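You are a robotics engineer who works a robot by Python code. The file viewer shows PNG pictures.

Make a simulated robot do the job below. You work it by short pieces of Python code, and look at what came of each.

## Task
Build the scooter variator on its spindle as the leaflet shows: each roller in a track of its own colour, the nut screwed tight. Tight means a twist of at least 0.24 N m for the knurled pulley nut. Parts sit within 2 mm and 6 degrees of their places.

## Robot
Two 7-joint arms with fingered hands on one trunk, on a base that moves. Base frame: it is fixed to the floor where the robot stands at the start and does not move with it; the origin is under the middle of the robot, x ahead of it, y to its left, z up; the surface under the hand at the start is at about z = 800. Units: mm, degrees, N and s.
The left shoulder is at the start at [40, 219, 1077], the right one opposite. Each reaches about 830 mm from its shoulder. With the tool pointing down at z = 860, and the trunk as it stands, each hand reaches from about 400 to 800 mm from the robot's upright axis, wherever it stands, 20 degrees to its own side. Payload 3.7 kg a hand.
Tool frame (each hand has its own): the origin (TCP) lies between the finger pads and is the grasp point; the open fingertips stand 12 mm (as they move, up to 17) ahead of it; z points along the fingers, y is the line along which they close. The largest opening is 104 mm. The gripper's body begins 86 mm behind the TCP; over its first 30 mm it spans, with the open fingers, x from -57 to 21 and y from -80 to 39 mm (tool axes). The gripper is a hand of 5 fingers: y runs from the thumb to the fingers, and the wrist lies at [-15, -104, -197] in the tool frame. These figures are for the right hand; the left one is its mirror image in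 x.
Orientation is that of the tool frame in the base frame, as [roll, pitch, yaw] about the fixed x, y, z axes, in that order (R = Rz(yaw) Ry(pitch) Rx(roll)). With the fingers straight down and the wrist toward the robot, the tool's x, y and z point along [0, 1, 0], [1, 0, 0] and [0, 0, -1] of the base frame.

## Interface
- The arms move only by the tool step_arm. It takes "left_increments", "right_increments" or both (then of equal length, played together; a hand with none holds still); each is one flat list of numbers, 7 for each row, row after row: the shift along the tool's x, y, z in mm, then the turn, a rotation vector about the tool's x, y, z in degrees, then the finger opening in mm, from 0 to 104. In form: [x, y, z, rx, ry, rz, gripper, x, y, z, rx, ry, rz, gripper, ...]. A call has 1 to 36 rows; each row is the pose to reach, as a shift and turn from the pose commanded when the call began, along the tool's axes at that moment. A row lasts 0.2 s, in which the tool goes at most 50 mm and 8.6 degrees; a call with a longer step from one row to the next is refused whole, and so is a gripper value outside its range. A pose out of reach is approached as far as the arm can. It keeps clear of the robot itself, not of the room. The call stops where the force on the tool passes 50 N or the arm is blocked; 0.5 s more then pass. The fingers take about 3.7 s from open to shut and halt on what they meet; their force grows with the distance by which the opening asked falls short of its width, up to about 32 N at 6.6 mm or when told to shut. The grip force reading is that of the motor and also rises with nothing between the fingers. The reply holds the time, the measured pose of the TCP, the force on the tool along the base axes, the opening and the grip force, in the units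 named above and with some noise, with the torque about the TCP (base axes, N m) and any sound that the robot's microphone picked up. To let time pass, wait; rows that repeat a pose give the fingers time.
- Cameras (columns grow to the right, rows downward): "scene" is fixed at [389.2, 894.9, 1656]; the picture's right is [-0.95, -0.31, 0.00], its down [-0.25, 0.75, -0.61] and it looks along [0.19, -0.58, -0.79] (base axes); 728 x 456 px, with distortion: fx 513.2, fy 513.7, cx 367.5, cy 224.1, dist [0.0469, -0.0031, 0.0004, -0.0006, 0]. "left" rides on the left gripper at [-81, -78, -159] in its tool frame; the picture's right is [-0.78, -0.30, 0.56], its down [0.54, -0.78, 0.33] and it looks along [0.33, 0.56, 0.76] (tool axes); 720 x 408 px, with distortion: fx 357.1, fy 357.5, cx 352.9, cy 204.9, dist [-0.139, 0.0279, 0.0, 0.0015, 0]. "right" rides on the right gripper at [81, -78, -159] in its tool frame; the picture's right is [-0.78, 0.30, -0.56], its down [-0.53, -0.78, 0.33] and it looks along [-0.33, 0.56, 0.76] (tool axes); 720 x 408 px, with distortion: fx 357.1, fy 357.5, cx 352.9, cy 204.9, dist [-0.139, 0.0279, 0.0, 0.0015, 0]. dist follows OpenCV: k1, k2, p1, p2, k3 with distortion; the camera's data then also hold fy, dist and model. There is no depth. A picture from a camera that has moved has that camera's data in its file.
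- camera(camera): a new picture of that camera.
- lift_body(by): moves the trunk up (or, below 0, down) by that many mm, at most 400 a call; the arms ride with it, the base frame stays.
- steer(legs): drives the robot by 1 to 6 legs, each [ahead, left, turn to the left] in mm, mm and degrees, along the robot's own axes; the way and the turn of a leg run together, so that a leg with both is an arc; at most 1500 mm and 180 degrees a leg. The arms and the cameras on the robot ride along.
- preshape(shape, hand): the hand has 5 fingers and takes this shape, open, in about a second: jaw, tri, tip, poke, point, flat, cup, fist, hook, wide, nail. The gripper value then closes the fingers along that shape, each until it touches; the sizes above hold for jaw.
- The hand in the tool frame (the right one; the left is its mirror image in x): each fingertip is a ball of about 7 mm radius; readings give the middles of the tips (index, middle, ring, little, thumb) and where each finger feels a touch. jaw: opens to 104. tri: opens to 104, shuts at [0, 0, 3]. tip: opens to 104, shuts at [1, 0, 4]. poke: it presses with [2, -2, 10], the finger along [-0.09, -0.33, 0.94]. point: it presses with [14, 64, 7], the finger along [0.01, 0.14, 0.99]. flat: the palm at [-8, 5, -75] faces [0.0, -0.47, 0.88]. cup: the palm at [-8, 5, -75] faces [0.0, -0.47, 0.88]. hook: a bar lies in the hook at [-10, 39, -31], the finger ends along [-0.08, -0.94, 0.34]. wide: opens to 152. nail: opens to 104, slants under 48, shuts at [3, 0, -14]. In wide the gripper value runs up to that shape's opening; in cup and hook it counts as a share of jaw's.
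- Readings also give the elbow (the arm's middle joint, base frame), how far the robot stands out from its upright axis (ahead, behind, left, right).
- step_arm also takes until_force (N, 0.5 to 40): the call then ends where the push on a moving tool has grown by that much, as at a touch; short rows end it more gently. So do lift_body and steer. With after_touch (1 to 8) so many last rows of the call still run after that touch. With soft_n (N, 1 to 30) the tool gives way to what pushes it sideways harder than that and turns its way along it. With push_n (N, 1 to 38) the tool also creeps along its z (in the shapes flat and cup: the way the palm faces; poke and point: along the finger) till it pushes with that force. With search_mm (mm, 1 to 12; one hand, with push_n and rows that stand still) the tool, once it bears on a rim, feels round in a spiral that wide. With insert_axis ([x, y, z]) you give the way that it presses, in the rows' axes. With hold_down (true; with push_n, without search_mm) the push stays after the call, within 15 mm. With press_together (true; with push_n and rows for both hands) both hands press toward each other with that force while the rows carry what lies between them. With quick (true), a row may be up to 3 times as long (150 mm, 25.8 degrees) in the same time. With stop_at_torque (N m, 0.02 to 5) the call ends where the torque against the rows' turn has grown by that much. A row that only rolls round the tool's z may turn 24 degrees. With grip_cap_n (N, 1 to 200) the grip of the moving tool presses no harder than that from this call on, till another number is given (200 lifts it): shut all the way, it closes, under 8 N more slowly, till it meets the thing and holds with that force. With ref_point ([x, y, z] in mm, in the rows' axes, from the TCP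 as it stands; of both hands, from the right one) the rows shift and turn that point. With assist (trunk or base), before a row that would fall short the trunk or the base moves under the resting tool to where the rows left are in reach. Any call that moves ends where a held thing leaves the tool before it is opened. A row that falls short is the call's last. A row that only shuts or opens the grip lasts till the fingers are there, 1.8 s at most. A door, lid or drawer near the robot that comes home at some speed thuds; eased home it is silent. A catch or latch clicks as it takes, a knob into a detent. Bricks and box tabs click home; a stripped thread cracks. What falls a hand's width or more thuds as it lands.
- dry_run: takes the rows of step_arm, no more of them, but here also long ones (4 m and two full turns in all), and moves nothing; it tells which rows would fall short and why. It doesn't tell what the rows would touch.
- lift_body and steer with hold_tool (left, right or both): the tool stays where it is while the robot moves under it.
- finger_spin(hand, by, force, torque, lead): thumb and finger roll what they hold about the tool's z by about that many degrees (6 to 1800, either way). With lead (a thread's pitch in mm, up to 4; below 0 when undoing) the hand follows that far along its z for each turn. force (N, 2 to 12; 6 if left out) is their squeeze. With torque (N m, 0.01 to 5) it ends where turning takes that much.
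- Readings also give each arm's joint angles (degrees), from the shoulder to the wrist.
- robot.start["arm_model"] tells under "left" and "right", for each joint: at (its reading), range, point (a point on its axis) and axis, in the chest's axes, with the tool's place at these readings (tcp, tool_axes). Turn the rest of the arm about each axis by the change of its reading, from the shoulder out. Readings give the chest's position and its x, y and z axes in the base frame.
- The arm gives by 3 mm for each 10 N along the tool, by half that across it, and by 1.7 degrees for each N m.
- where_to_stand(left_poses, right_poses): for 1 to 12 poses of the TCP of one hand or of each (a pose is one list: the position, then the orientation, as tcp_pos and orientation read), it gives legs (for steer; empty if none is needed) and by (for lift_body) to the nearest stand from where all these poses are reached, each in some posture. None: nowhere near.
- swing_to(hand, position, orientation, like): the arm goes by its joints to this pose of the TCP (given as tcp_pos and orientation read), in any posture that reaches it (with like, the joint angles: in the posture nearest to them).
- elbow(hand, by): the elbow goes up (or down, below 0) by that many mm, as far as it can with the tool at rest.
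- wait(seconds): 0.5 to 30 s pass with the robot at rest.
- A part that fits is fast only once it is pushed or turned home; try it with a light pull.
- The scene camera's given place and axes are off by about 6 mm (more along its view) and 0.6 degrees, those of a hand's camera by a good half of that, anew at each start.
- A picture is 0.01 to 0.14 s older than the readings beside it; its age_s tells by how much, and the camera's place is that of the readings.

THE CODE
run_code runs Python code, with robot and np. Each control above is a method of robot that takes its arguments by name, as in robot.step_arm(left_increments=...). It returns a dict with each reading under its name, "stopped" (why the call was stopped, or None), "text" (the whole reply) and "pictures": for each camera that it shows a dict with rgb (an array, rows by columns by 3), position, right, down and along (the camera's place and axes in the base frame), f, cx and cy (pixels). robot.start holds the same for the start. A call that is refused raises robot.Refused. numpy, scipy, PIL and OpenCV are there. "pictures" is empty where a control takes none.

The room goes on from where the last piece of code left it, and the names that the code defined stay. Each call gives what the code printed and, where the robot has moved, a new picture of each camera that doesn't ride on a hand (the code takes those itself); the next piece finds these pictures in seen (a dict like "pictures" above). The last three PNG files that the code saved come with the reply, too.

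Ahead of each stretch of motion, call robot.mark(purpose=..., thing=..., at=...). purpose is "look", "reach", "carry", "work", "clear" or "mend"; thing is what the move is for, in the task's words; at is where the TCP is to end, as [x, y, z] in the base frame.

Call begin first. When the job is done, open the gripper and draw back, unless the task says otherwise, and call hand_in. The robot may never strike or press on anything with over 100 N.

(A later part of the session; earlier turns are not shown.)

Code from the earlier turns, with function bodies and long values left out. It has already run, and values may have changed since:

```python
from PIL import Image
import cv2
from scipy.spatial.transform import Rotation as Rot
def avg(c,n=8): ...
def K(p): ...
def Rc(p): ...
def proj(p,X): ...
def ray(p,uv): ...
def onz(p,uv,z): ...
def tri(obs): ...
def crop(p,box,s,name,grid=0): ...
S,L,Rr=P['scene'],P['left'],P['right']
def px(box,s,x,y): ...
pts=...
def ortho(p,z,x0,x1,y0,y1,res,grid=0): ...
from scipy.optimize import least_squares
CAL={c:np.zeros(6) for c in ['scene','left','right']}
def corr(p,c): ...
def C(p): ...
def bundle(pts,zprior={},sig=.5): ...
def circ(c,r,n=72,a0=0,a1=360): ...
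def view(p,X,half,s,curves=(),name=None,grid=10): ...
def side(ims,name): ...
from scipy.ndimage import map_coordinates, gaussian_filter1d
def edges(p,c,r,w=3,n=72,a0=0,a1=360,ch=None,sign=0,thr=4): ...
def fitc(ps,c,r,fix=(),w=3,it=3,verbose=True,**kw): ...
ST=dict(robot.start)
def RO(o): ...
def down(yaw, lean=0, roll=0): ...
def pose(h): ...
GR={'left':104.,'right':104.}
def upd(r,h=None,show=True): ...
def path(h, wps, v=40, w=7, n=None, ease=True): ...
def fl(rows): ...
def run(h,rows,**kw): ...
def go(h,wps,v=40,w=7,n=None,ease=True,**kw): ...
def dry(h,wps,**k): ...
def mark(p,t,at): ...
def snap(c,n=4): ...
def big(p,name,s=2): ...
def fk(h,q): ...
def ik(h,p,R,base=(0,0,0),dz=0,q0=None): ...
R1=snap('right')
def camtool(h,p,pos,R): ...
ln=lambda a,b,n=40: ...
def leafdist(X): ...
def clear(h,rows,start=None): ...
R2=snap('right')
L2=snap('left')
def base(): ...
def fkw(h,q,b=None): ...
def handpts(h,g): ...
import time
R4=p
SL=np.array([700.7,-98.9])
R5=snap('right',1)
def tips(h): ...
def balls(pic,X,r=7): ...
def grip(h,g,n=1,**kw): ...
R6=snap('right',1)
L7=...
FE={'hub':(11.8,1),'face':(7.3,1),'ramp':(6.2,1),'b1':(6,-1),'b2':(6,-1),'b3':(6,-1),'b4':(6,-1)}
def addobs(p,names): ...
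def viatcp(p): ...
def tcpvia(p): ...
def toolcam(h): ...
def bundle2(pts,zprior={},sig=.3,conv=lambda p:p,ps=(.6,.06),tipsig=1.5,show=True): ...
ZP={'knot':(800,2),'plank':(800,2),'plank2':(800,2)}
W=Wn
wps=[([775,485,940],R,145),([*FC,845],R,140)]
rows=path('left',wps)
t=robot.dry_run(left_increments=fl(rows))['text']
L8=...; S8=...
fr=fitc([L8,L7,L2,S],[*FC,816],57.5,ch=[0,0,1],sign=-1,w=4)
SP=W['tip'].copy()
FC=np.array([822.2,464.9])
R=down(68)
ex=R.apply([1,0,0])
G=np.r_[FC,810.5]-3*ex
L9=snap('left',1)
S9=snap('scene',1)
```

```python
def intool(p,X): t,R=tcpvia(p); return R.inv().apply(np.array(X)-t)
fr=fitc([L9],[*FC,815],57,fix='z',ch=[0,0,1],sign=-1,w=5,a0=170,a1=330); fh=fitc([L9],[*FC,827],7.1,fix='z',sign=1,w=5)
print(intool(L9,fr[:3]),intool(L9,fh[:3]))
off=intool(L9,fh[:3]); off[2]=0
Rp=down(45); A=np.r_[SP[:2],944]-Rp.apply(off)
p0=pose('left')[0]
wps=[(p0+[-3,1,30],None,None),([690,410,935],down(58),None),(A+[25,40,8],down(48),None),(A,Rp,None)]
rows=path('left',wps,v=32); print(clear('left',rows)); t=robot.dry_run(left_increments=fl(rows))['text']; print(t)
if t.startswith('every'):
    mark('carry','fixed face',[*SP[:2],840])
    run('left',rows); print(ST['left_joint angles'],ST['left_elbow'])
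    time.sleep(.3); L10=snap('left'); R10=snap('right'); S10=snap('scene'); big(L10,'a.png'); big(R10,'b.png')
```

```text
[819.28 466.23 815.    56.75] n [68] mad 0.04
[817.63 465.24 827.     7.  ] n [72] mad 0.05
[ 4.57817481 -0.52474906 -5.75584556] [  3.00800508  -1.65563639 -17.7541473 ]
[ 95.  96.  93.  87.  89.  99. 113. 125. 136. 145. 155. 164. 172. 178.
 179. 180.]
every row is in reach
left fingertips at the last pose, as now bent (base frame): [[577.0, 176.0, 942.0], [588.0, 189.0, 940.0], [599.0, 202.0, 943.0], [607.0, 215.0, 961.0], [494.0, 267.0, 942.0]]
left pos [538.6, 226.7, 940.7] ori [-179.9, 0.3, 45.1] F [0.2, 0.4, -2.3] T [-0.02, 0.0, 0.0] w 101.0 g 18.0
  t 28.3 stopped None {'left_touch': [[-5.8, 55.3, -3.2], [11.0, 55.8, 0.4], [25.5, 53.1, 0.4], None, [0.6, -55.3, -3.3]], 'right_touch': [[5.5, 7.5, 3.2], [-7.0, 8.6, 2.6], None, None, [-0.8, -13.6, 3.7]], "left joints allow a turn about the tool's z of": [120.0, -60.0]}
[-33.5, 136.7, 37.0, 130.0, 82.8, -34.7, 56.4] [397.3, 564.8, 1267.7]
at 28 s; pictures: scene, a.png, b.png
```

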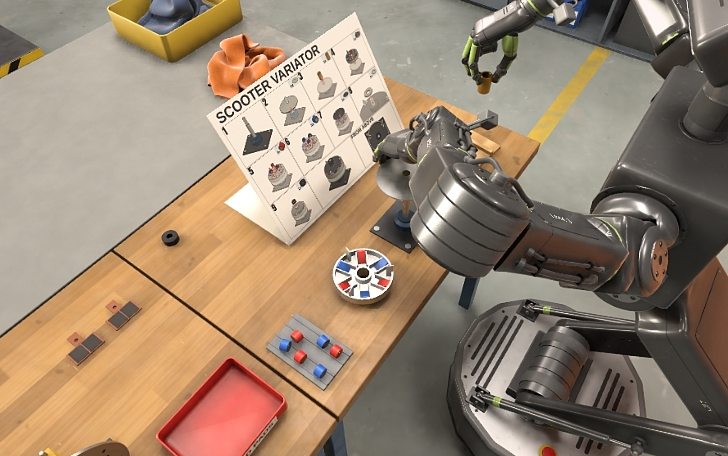

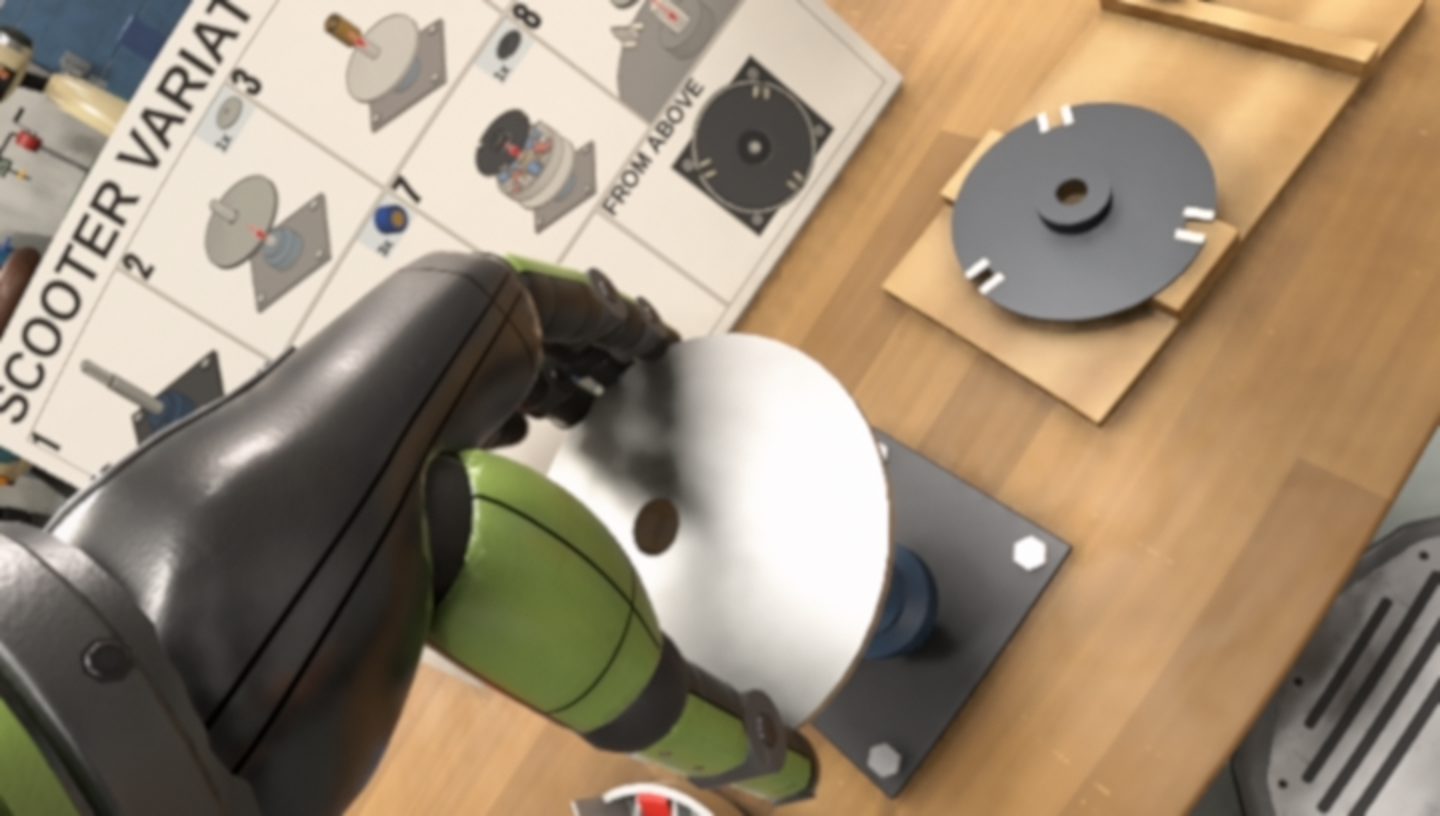

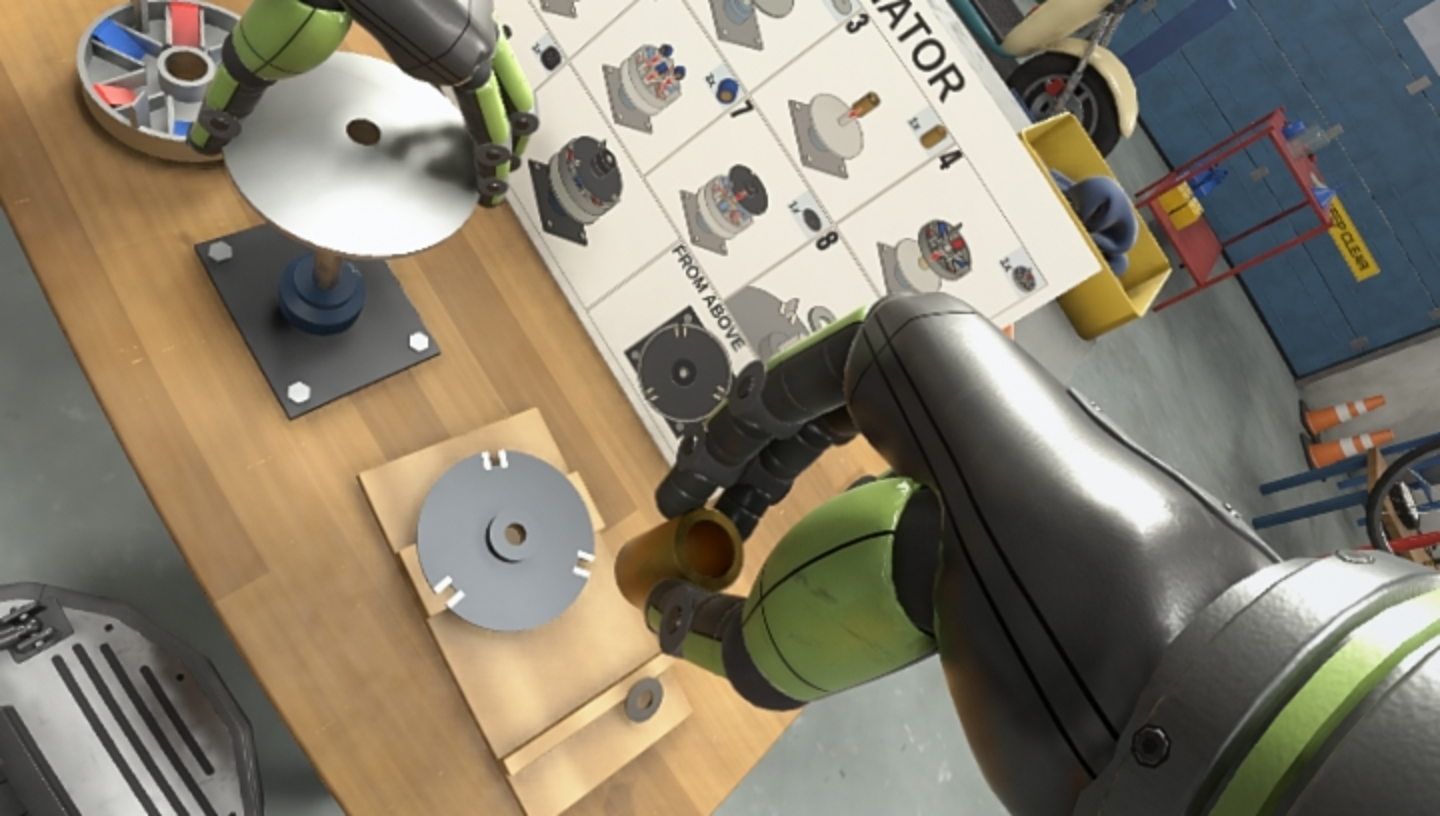

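```python
def C(p): return corr(p,CAL[p['cam']]+p.get('d',0))
def detect(p,names):
    out=[]
    for k in names:
        r,sg=FE[k]
        try: c=fitc([p],W[k],r,fix='z',sign=sg,ch=[0,0,1],verbose=False,w=4)
        except Exception as e: continue
        if np.linalg.norm(c[:2]-W[k][:2])<5 and abs(c[3]-r)<1.1: out.append((k,proj(C(p),c[:3])[0]))
    return out
def reg(p,names,extra=[]):
    ob=detect(p,names)+list(extra); X=np.array([W[k] for k,u in ob]); U=np.array([u for k,u in ob])
    f=lambda d: np.r_[((proj(corr(p,CAL[p['cam']]+d),X)-U)/.3).ravel(),d/np.repeat([1.,.08],3)]
    s=least_squares(f,np.zeros(6),loss='soft_l1',f_scale=2); p['d']=s.x
    print('reg',p['cam'],[k for k,u in ob],s.x.round(2),'res',(s.fun[:-6]*.3).round(1)); return ob
for p,ns in ((L10,['b2','b3','ramp']),(R10,['b2','b3','b4','ramp','hub']),(L8,['face'])):
    for k,u in detect(p,ns): pts[k].append((p,u)); print(k,(u-proj(C(p),W[k])[0]).round(1))
pts['leafR'].append((L10,px((0,0),2,903,77))); pts['rk1'].append((L10,px((0,0),2,886,287))); pts['leafL'].append((L8,px((0,0),2,1240,425)))
W=bundle2(pts,ZP,ps=(1.,.08))
SP=W['tip'].copy(); print('bolt centre',np.mean([W[b] for b in ['b1','b2','b3','b4']],0))
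reg(L10,['b2','b3','ramp']); reg(R10,['b2','b3','b4','ramp','hub'])
fh=fitc([L10,R10],[*SP[:2],958],7.1,sign=1,w=5); print('hole - spindle',fh[:2]-SP[:2])
def circ3(c,r,tilt,n=72,a0=0,a1=360):
    return np.array(c)+Rot.from_rotvec([tilt[0],tilt[1],0],degrees=True).apply(circ([0,0,0],r,n,a0,a1))
def edges3(p,c,r,tilt,w=3,n=72,a0=0,a1=360,ch=None,sign=0,thr=4):
    q=C(p); A=proj(q,circ3(c,r,tilt,n,a0,a1)); B=proj(q,circ3(c,r,tilt,n,a0+.5,a1+.5)); O=proj(q,circ3(c,r+.5,tilt,n,a0,a1))
    T=B-A; N=np.c_[T[:,1],-T[:,0]]; N/=np.linalg.norm(N,axis=1)[:,None]; N*=np.sign(((O-A)*N).sum(1))[:,None]
    return scan(p,A,N,w,ch,sign,thr)
def scan(p,A,N,w=3,ch=None,sign=0,thr=4):
    t=np.arange(-w-1,w+1.01,.1); out=[]; im=p['rgb'].astype(float)
    for a,nn in zip(A,N):
        if not(2<a[0]<im.shape[1]-3 and 2<a[1]<im.shape[0]-3): continue
        xy=a+t[:,None]*nn
        pr=np.stack([map_coordinates(im[...,k],[xy[:,1],xy[:,0]],order=1) for k in range(3)],1)
        g=gaussian_filter1d(pr,6,axis=0,order=1)*10
        g=sign*(g@np.array(ch if ch is not None else [1/3]*3)) if sign else np.linalg.norm(g,axis=1)/1.73
        i=10+np.argmax(g[10:-10])
        if 10<i<len(t)-11 and g[i]>thr: out.append(xy[i])
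    return np.array(out).reshape(-1,2)
def fit3(pk,c,r,tilt=(0,0),fix='',w=4,it=3):
    v=np.r_[c,r,tilt].astype(float); free=[i for i in range(6) if 'xyzrab'[i] not in fix]
    for k in range(it):
        E=[(C(p),edges3(p,v[:3],v[3],v[4:],w if k==0 else 2,**kw)) for p,kw in pk]
        D=[(q['position'],ray(q,e)) for q,e in E if len(e)]
        def f(u):
            vv=v.copy(); vv[free]=u; n=Rot.from_rotvec([*vv[4:],0],degrees=True).apply([0,0,1])
            return np.concatenate([np.linalg.norm(o+d*(((vv[:3]-o)@n)/(d@n))[:,None]-vv[:3],axis=1)-vv[3] for o,d in D])
        s=least_squares(f,v[free],loss='cauchy',f_scale=.4); v[free]=s.x
    print('fit3',v.round(2),[len(e) for q,e in E],np.median(abs(s.fun)).round(2)); return v
fr=fit3([(L10,dict(ch=[0,0,1],sign=-1,a0=145,a1=290)),(R10,dict(ch=[0,0,1],sign=-1,a0=140,a1=290)),(R10,dict(ch=[0,0,1],sign=-1,a0=45,a1=60,n=12))],[*fh[:2],946],57)
side([view(p,fr[:3],110,3,[circ3(fr[:3],fr[3],fr[4:]),circ(fh[:3],7.1,20),circ([*SP[:2],829],17,30)]) for p in (L10,R10)],'a.png')
```

```text
b2 [ 2.8 -0.7]
b3 [ 1.9 -0.4]
ramp [1.1 0.5]
b2 [-0.3 -0.1]
b3 [-0.3 -0.1]
b4 [-0.3 -0.2]
ramp [-0.4  0. ]
hub [-0.2 -0.2]
face [0.  1.2]
cost 35.3
scene [-0.5  -3.2   6.71  0.68 -0.49 -0.03] [3.29 3.55 2.49 0.19 0.17 0.13]
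left [ 3.39  3.67  3.36 -0.34  0.11 -0.03] [0.77 0.75 1.36 0.14 0.13 0.1 ]
right [-0.56 -1.06 -6.19  0.06  0.3   0.12] [0.73 0.78 1.29 0.13 0.15 0.11]
{'tip': [536.5, 228.3, 921.3], 'b1': [588.7, 263.9, 808.2], 'b2': [514.1, 286.7, 808.1], 'b3': [485.3, 193.3, 808.4], 'b4': [559.7, 170.3, 808.4], 'hub': [575.1, 389.3, 829.3], 'ramp': [500.1, 50.0, 829.9], 'washer': [477.9, -74.1, 816.4], 'leafL': [744.8, 357.7, 803.9], 'leafR': [610.6, -39.1, 805.6], 'nut': [979.0, 418.8, 817.9], 'face': [822.2, 464.8, 826.3], 'knot': [684.0, 251.6, 800.6], 'rk1': [582.3, 89.3, 806.4], 'plank': [581.1, -7.0, 800.5], 'rk2': [494.6, -110.6, 806.5], 'foot': [792.7, -100.4, 801.9], 'plank2': [757.3, -147.0, 800.1], 'leafT': [754.0, -88.1, 1064.6]}
bolt centre [536.95535834 228.55270191 808.27977225]
reg left ['b2', 'b3', 'ramp'] [-0.93 -0.04 -0.2   0.01 -0.02  0.03] res [-0.1 -0.   0.   0.   0.  -0. ]
reg right ['b2', 'b3', 'b4', 'ramp', 'hub'] [ 0.19  0.19 -0.2  -0.   -0.   -0.  ] res [-0.1  0.   0.  -0.  -0.   0.1  0.1 -0.   0.  -0.1]
[541.89 229.5  953.51   7.28] n [72, 72] mad 0.11
hole - spindle [5.3676032  1.20532048]
fit3 [ 5.4164e+02  2.2947e+02  9.4381e+02  5.7480e+01 -2.9000e-01  4.5000e-01] [66, 69, 12] 0.1
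None left box (np.int64(229), np.int64(157)) s 3
None right box (np.int64(69), np.int64(-37)) s 3
at 28 s; pictures: a.png
```

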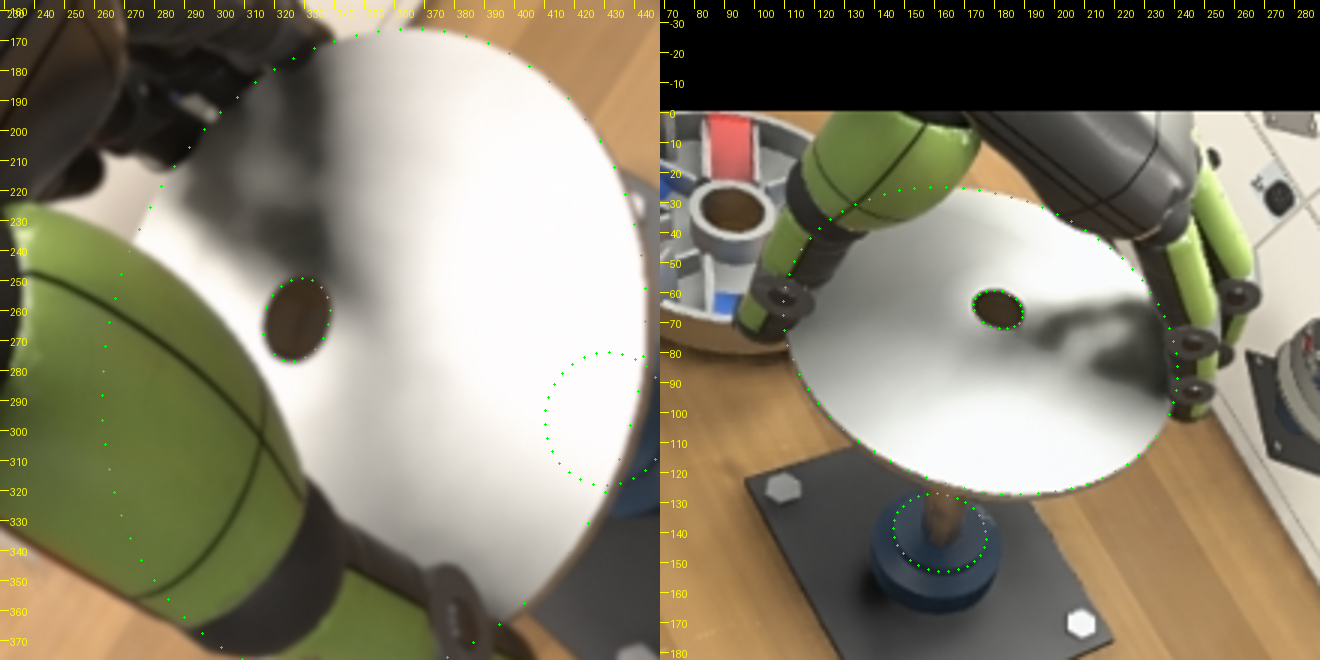

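```python
SP=np.array([536.7,228.4,921.3])
def rel(h,d,v=20,R=None,g=None,**kw): return go(h,[(pose(h)[0]+np.array(d,float),R,g)],v=v,**kw)
rel('left',[-5,-1.1,-3.5],n=2)
L11=snap('left',2); R11=snap('right',2); reg(L11,['b2','b3','ramp']); reg(R11,['b2','b3','b4','ramp','hub'])
fh=fitc([L11,R11],[*SP[:2],950],7.2,sign=1,w=5); print('hole - spindle',fh[:2]-SP[:2])
```

```text
left pos [532.9, 224.2, 937.5] ori [-179.8, 0.3, 45.1] F [-0.2, -0.2, -2.8] T [-0.02, 0.0, -0.01] w 101.0 g 18.3
  t 29.0 stopped None {'left_touch': [[-6.5, 55.9, -3.2], [11.0, 56.0, 0.8], [24.8, 53.6, 0.2], None, [-0.1, -54.8, -3.3]], 'right_touch': [[5.6, 8.0, 3.2], [-6.5, 9.8, 2.9], None, None, [-0.4, -12.8, 3.2]], "left joints allow a turn about the tool's z of": [120.0, -60.0]}
reg left ['b2', 'b3', 'ramp'] [ 0.45  0.19  0.53 -0.    0.01  0.01] res [-0.  -0.1  0.1  0.1 -0.   0.1]
reg right ['b2', 'b3', 'b4', 'ramp', 'hub'] [ 0.12  0.23 -0.18 -0.01 -0.   -0.01] res [-0.1  0.   0.   0.  -0.   0.1  0.  -0.   0.  -0. ]
[536.51 227.43 950.41   7.3 ] n [72, 72] mad 0.13
hole - spindle [-0.19063948 -0.96981916]
at 29 s; pictures: scene
```

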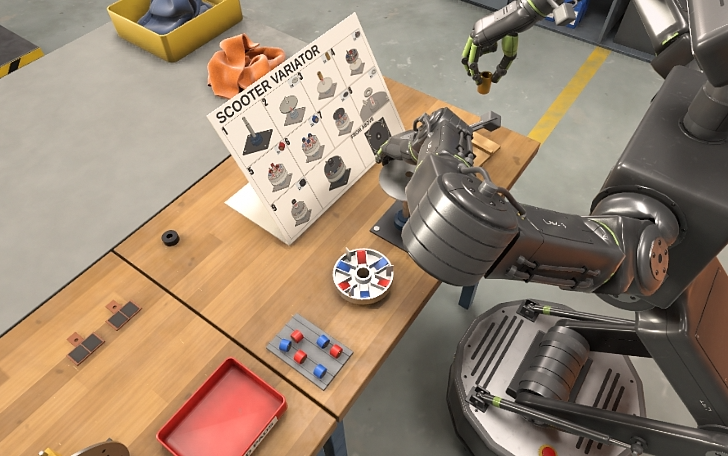

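```python
p0=pose('left')[0]
mark('carry','fixed face',p0+[0,1,-96])
r=go('left',[(p0+[.1,.8,-4],None,None),(p0+[.1,.8,-99],None,None)],v=5,ease=False,until_force=5)
L12=snap('left',1); R12=snap('right',2); reg(R12,['b2','b3','b4','ramp','hub'])
side([view(p,pose('left')[0]+[0,0,25],110,4) for p in (L12,R12)],'a.png')
```

```text
left pos [532.9, 223.9, 900.6] ori [-179.9, 0.3, 45.1] F [0.1, 1.9, -1.9] T [0.03, 0.01, -0.02] w 100.9 g 17.7
  t 31.5 stopped stopped in row 10 (left hand): the force on the tool changed by as much as was asked; the commanded pose now lies on the row's line, as far along as the tool got {'left_touch': [[-6.4, 56.3, -3.3], [10.7, 56.3, 0.4], [25.1, 53.6, -0.1], None, [-0.4, -56.1, -3.0]], 'right_touch': [[6.4, 7.8, 3.2], [-6.6, 8.8, 3.0], None, None, [-0.1, -12.8, 2.7]], "left joints allow a turn about the tool's z of": [10.0, -60.0], 'stopped in row 10 (left hand)': "the force on the tool changed by as much as was asked; the commanded pose now lies on the row's line, as far along as the tool got"}
reg right ['b2', 'b3', 'b4', 'ramp', 'hub'] [ 0.17  0.29 -0.02 -0.01  0.    0.01] res [ 0.4 -0.1 -0.1  0.  -0.1  0.1 -0.   0.  -0.2 -0.1]
None left box (np.int64(209), np.int64(143)) s 4
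None right box (np.int64(64), np.int64(-16)) s 4
at 32 s; pictures: scene, a.png
```

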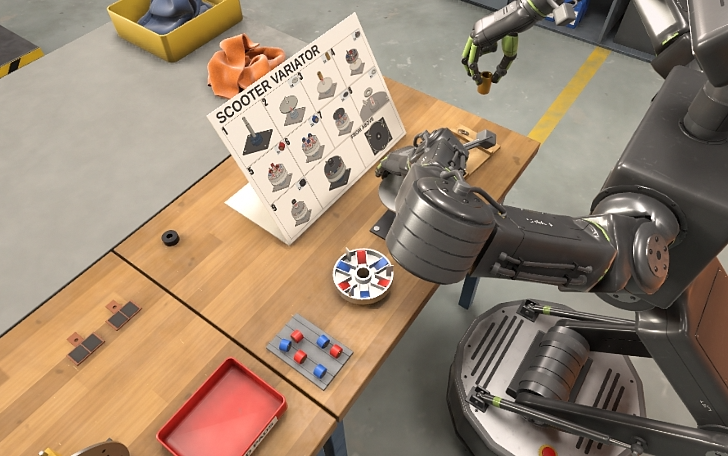

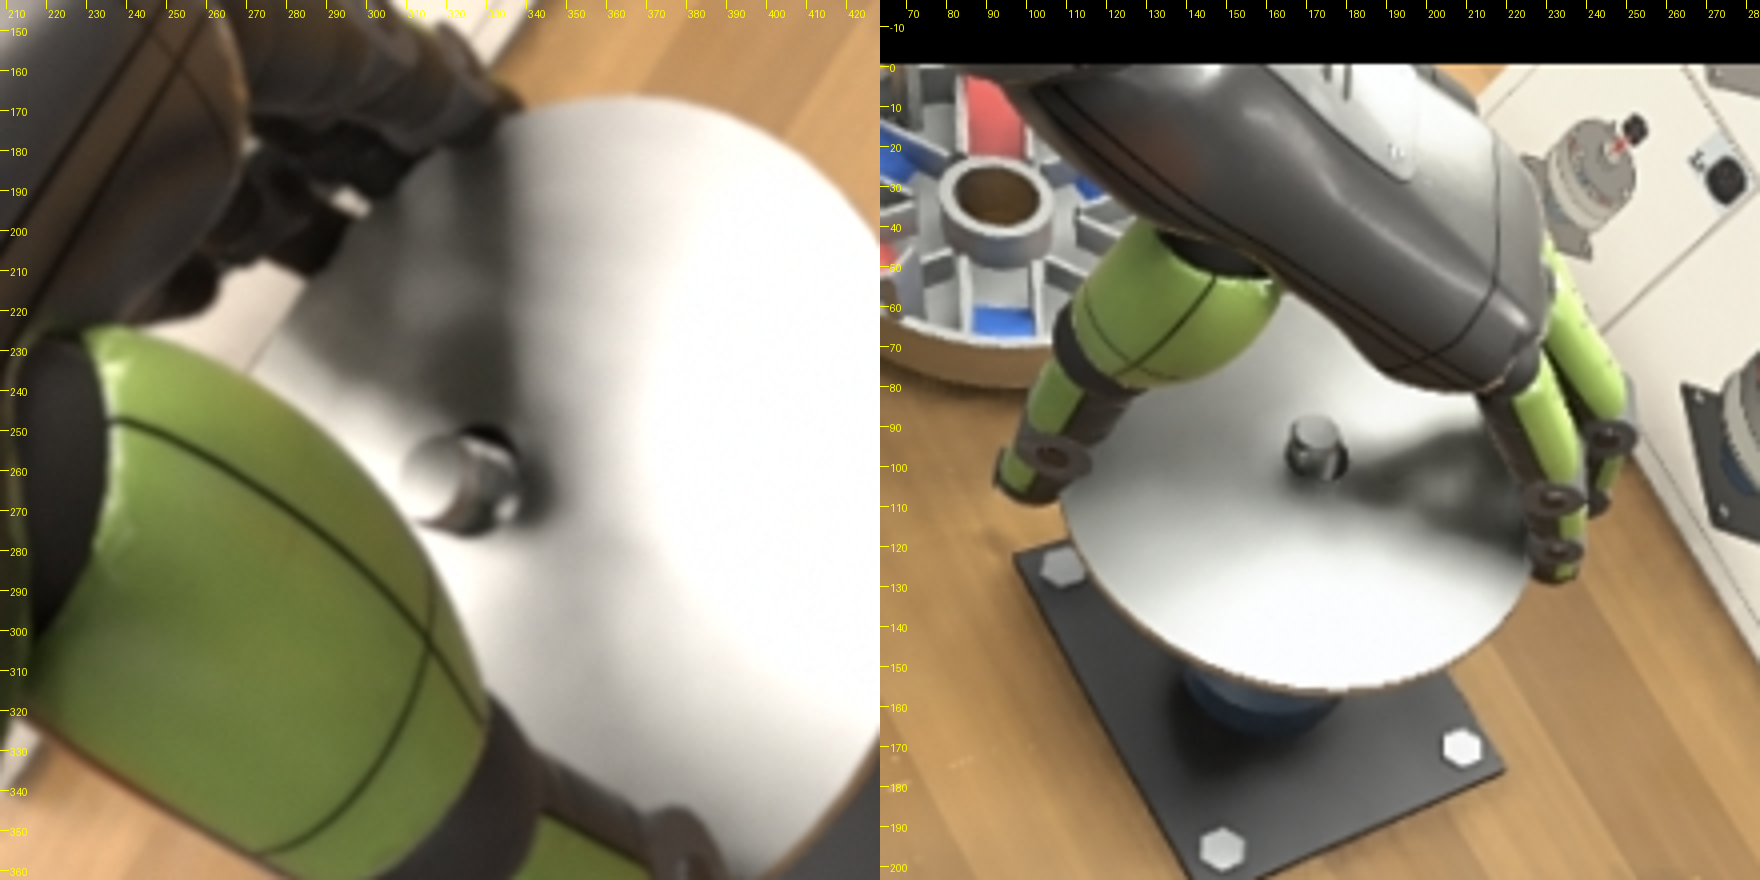

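```python
p0=pose('left')[0]
r=go('left',[(p0+[-.2,1,-4],None,None),(p0+[-.2,1,-62],None,None)],v=5,ease=False,until_force=7)
L12=snap('left',1); R12=snap('right',2); S12=snap('scene',2); reg(R12,['b3','b4','ramp','hub'])
side([view(p,pose('left')[0]+[0,0,25],110,4) for p in (L12,R12)],'a.png')
fr=fit3([(L12,dict(ch=[0,0,1],sign=-1,a0=145,a1=290)),(R12,dict(ch=[0,0,1],sign=-1,a0=160,a1=290))],[*SP[:2],pose('left')[0][2]+3],57.5)
```

```text
left pos [532.1, 225.7, 841.2] ori [-179.9, 0.3, 45.1] F [0.0, 0.5, -1.1] T [0.0, 0.03, 0.0] w 100.9 g 17.8
  t 34.9 stopped stopped in row 13 (left hand): the force on the tool changed by as much as was asked; the commanded pose now lies on the row's line, as far along as the tool got {'left_touch': [[-5.5, 55.6, -4.0], [12.1, 55.8, 0.2], [24.8, 53.9, 0.3], None, [0.0, -55.6, -3.2]], 'right_touch': [[5.8, 8.1, 3.6], [-6.7, 9.2, 3.2], None, None, [0.0, -12.7, 3.1]], "left joints allow a turn about the tool's z of": [20.0, -40.0], 'stopped in row 13 (left hand)': "the force on the tool changed by as much as was asked; the commanded pose now lies on the row's line, as far along as the tool got"}
reg right ['b3', 'b4', 'ramp'] [ 0.1   0.24  0.01 -0.01  0.   -0.01] res [-0. -0. -0.  0.  0. -0.]
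None left box (np.int64(213), np.int64(144)) s 4
None right box (np.int64(54), np.int64(16)) s 4
fit3 [538.33 229.43 846.26  58.36   3.95  -4.48] [71, 72] 0.23
at 35 s; pictures: scene, a.png
```

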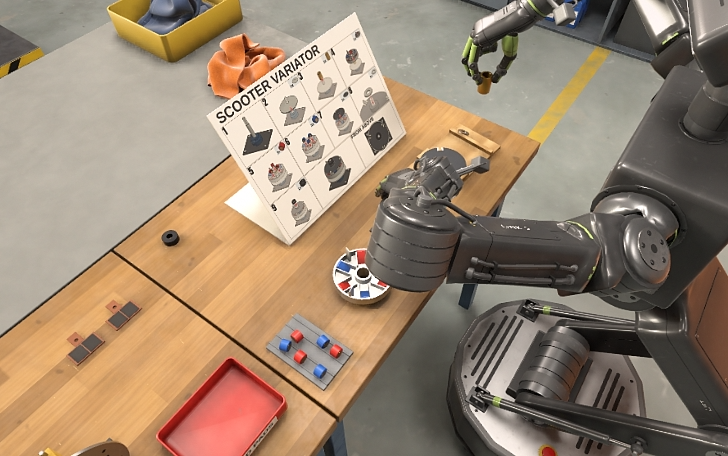

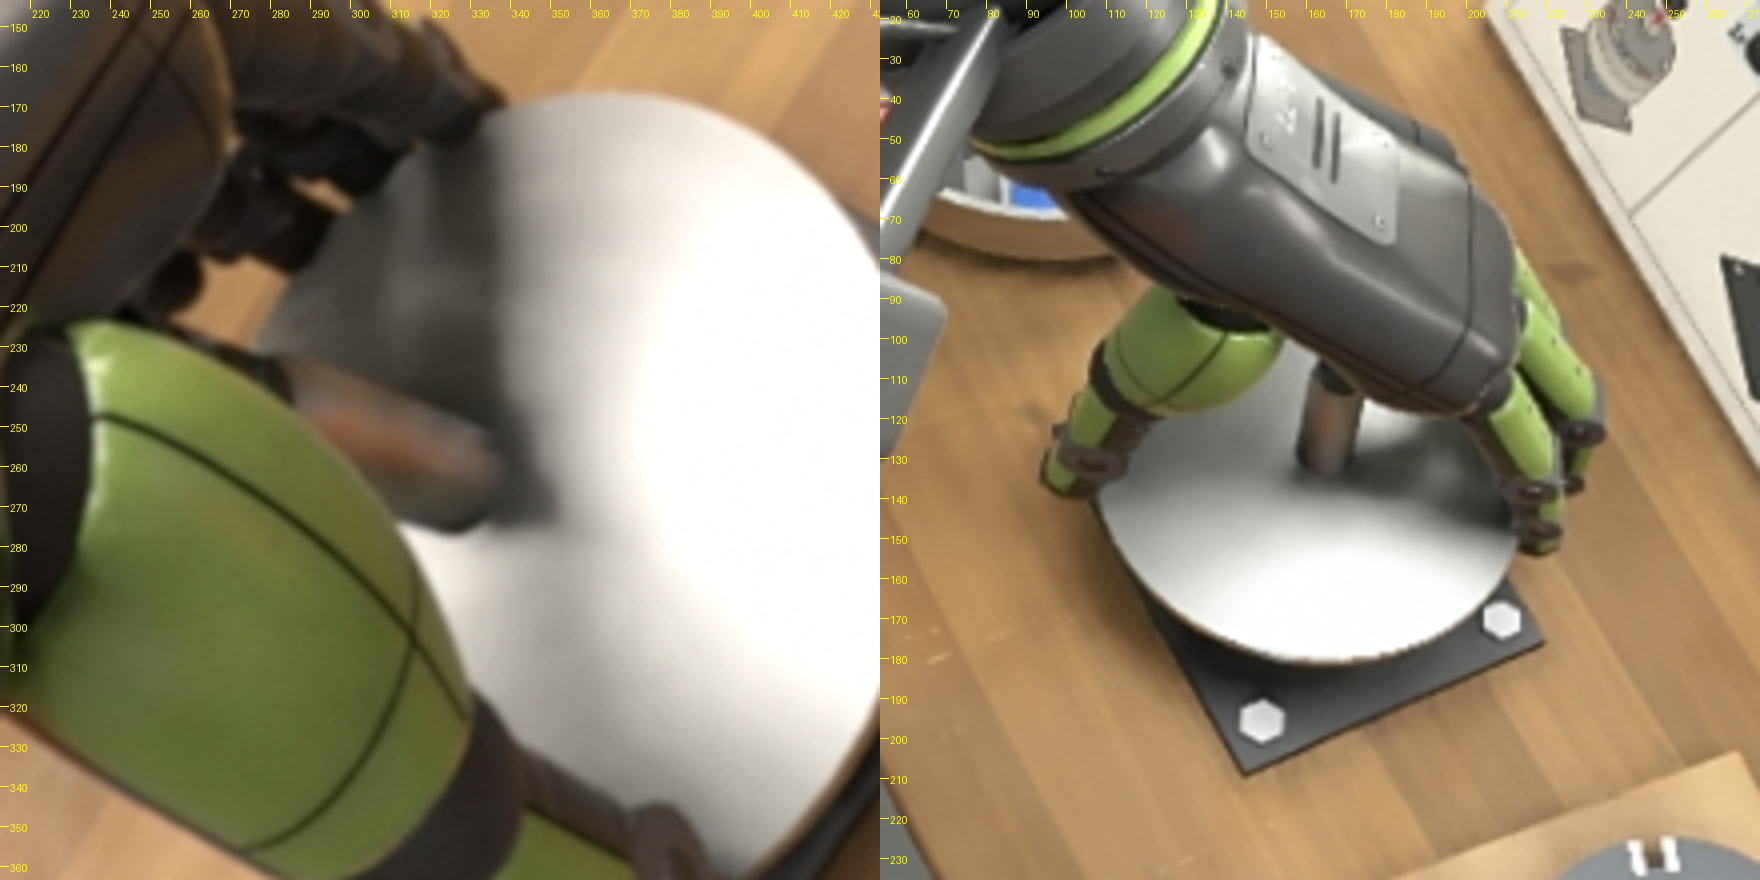

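```python
LF=np.array([W['leafR'],W['leafL'],W['leafT']])
def leafview(p,res=.25,a=(0,1),b=(0,1)):
    e1=LF[0]-LF[1]; e2=LF[2]-LF[0]; l1=np.linalg.norm(e1); l2=np.linalg.norm(e2)
    A,B=np.meshgrid(np.arange(a[0],a[1],res/l1),np.arange(b[1],b[0],-res/l2))
    X=LF[1]+A.reshape(-1,1)*e1+B.reshape(-1,1)*e2; uv=proj(C(p),X).astype(np.float32).reshape(A.shape+(2,))
    return Image.fromarray(cv2.remap(p['rgb'],uv[...,0],uv[...,1],cv2.INTER_CUBIC))
side([leafview(R1,.17,(.3,1),(0,.35))],'a.png')
PC=W['hub'].copy()
def top(p,c,z,half=65,res=.2,grid=0): return Image.fromarray(ortho(C(p),z,c[0]-half,c[0]+half,c[1]-half,c[1]+half,res,grid))
side([top(L7,PC,824),top(Rr,PC,824)],'b.png')
leafview(R2,.25,(.2,1),(0,.95)).save('c.png')
```

```text
at 35 s; pictures: a.png, b.png, c.png
```

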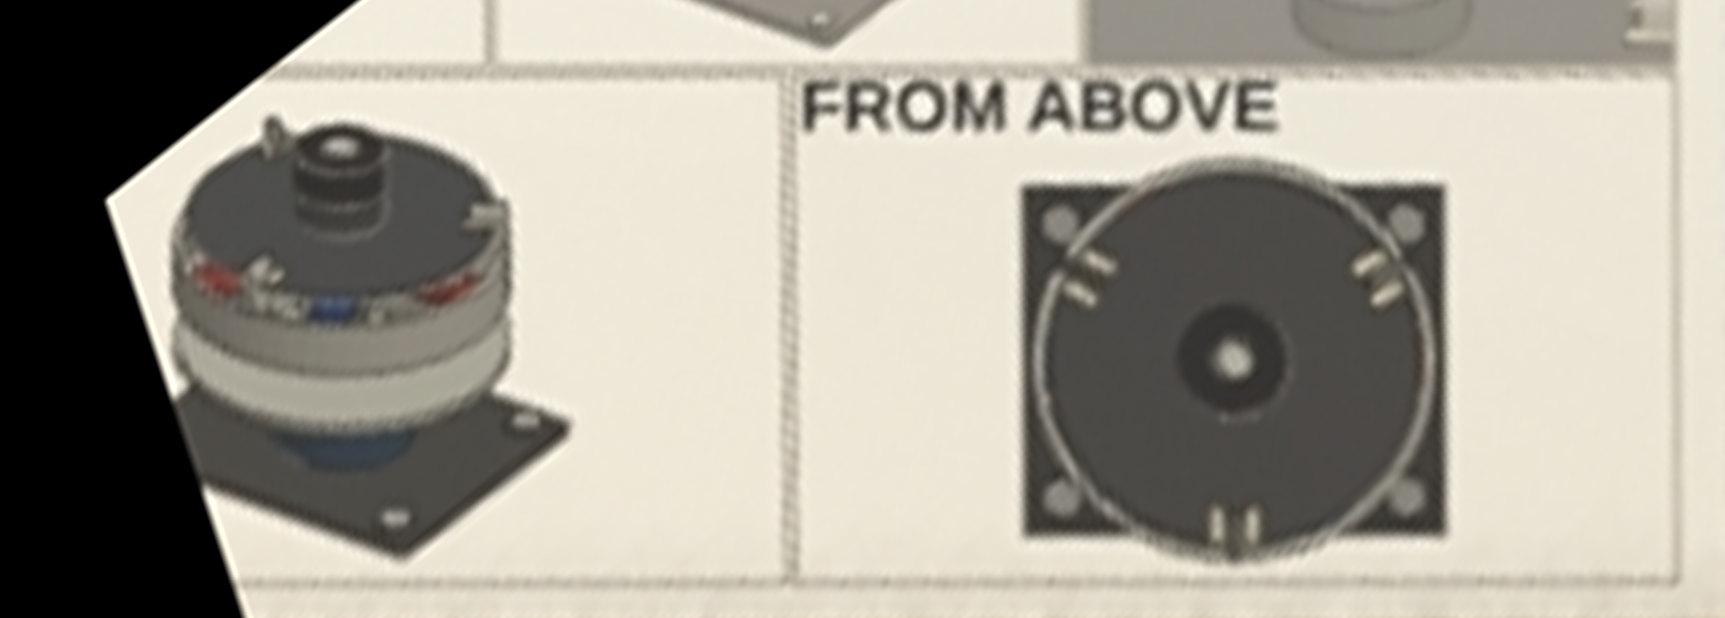

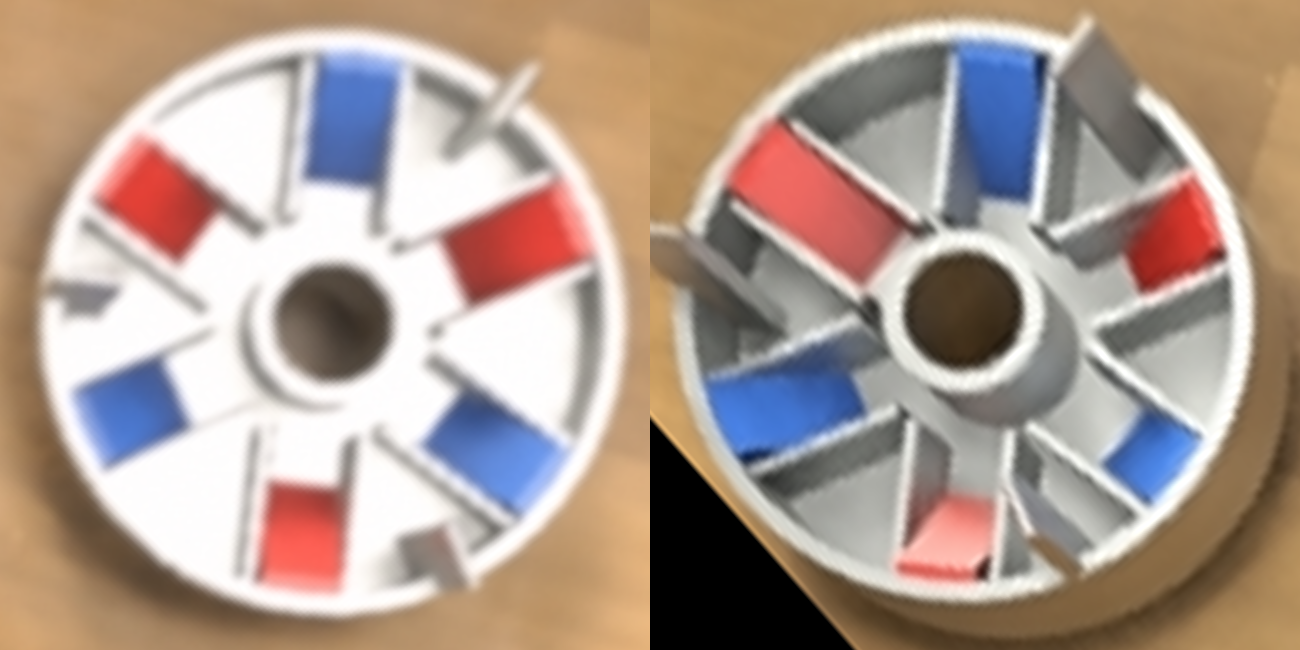

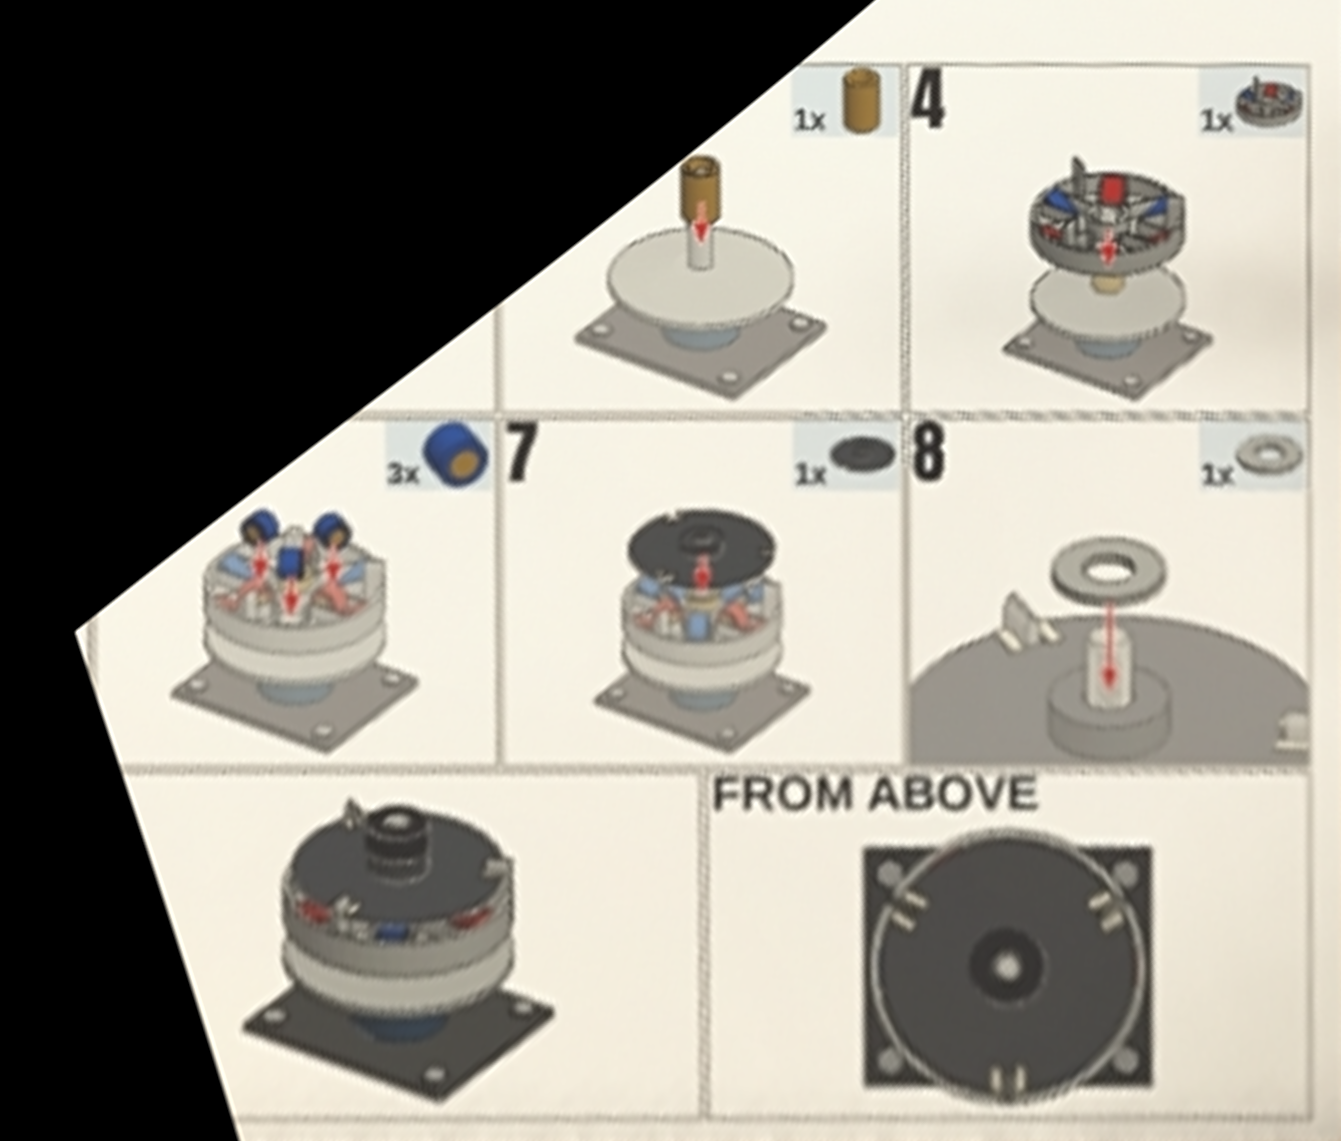

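```python
c6=fitc([R6],onz(C(R6),[(354,273)],839.5),7.7,fix='z',sign=1,w=5); SLT=intool(R6,c6[:3]); print('sleeve top in tool',SLT)
print(fitc([R5,R4],[*SL,839],7.7,sign=1,w=5))
def sleeve(p):
    t,R=tcpvia(C0(p)); c=t+R.apply(SLT)
    a=fitc([p],c,7.7,fix='z',sign=1,w=5); return a
def C0(p): return corr(p,np.zeros(6)+p.get('d',0))
a=sleeve(R12)
side([view(R12,a[:3]-[0,0,20],50,8,[circ(a[:3],11,30),circ(a[:3]-[0,0,39],11,30)]),view(S12,a[:3]-[0,0,20],20,20,[circ(a[:3],11,30),circ(a[:3]-[0,0,39],11,30)])],'a.png')
def both(lrows,rrows,dl=0,dr=0):
    n=max(len(lrows)+dl,len(rrows)+dr); out=[]
    for h,r,d in (('left',lrows,dl),('right',rrows,dr)):
        out.append(np.vstack([[0,0,0,0,0,0,GR[h]]]*d+[r]+[r[-1]]*(n-d-len(r))))
    return out
def run2(lr,rr,**kw):
    r=robot.step_arm(left_increments=fl(lr),right_increments=fl(rr),**kw); GR['left']=float(lr[-1][6]); GR['right']=float(rr[-1][6]); return upd(r)
def dry2(lr,rr): t=robot.dry_run(left_increments=fl(lr),right_increments=fl(rr))['text']; print(len(lr),t); return t.startswith('every')
def hdist(lr,rr):
    o=[]
    for a,b in zip(lr,rr):
        Hs=[]
        for h,r in (('left',a),('right',b)):
            p,R=pose(h); H=handpts(h,r[6]); Hs.append((p+R.apply(r[:3])+(R*Rot.from_rotvec(r[3:6],degrees=True)).apply(H[:,:3]),H[:,3]))
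        o.append((np.linalg.norm(Hs[0][0][:,None]-Hs[1][0][None],axis=2)-Hs[0][1][:,None]-Hs[1][1][None]).min())
    return np.round(o)
def opened(h,g,wps,**k):
    g0=GR[h]; GR[h]=g; rows=path(h,wps,**k); GR[h]=g0
    return np.vstack([[0,0,0,0,0,0,g],rows])
p0=pose('left')[0]; Rg=down(88); GP=np.r_[PC[:2],824]-3*Rg.apply([1,0,0])
lr=opened('left',134,[(p0+[2,3,45],None,None),(p0+[22,55,100],down(55),None),(GP+[-3,-20,90],down(80),None),(GP+[0,0,45],Rg,136)],v=32)
Rs=down(132,0,2); A=np.r_[SP[:2],921.3+12+39]-Rs.apply(SLT)
rr=path('right',[(A+[-15,-35,18],down(126,0,2),None),(A,Rs,None)],v=32)
lr,rr=both(lr,rr,0,5); print(hdist(lr,rr)); dry2(lr,rr)
```

```text
[696.96 -99.   839.5    7.81] n [72] mad 0.06
sleeve top in tool [-0.36812999 -2.67193919 -7.19529221]
[701.04 -98.76 838.38   7.9 ] n [72, 72] mad 0.06
[701.04168452 -98.7591561  838.38019028   7.90314172]
[ 444.63   31.81 1059.88    7.86] n [52] mad 0.07
None right box (np.int64(286), np.int64(231)) s 8
None scene box (np.int64(465), np.int64(62)) s 20
[160. 158. 156. 155. 165. 164. 153. 137. 120. 100.  82.  62.  47.  41.]
14 every row is in reach
left fingertips at the last pose, as now bent (base frame): [[636.0, 378.0, 869.0], [636.0, 394.0, 866.0], [634.0, 410.0, 869.0], [632.0, 427.0, 888.0], [515.0, 389.0, 869.0]]
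right fingertips at the last pose, as now bent (base frame): [[543.0, 246.0, 963.0], [556.0, 233.0, 962.0], [555.0, 209.0, 1031.0], [562.0, 199.0, 1035.0], [526.0, 220.0, 962.0]]
at 35 s; pictures: scene, a.png
```

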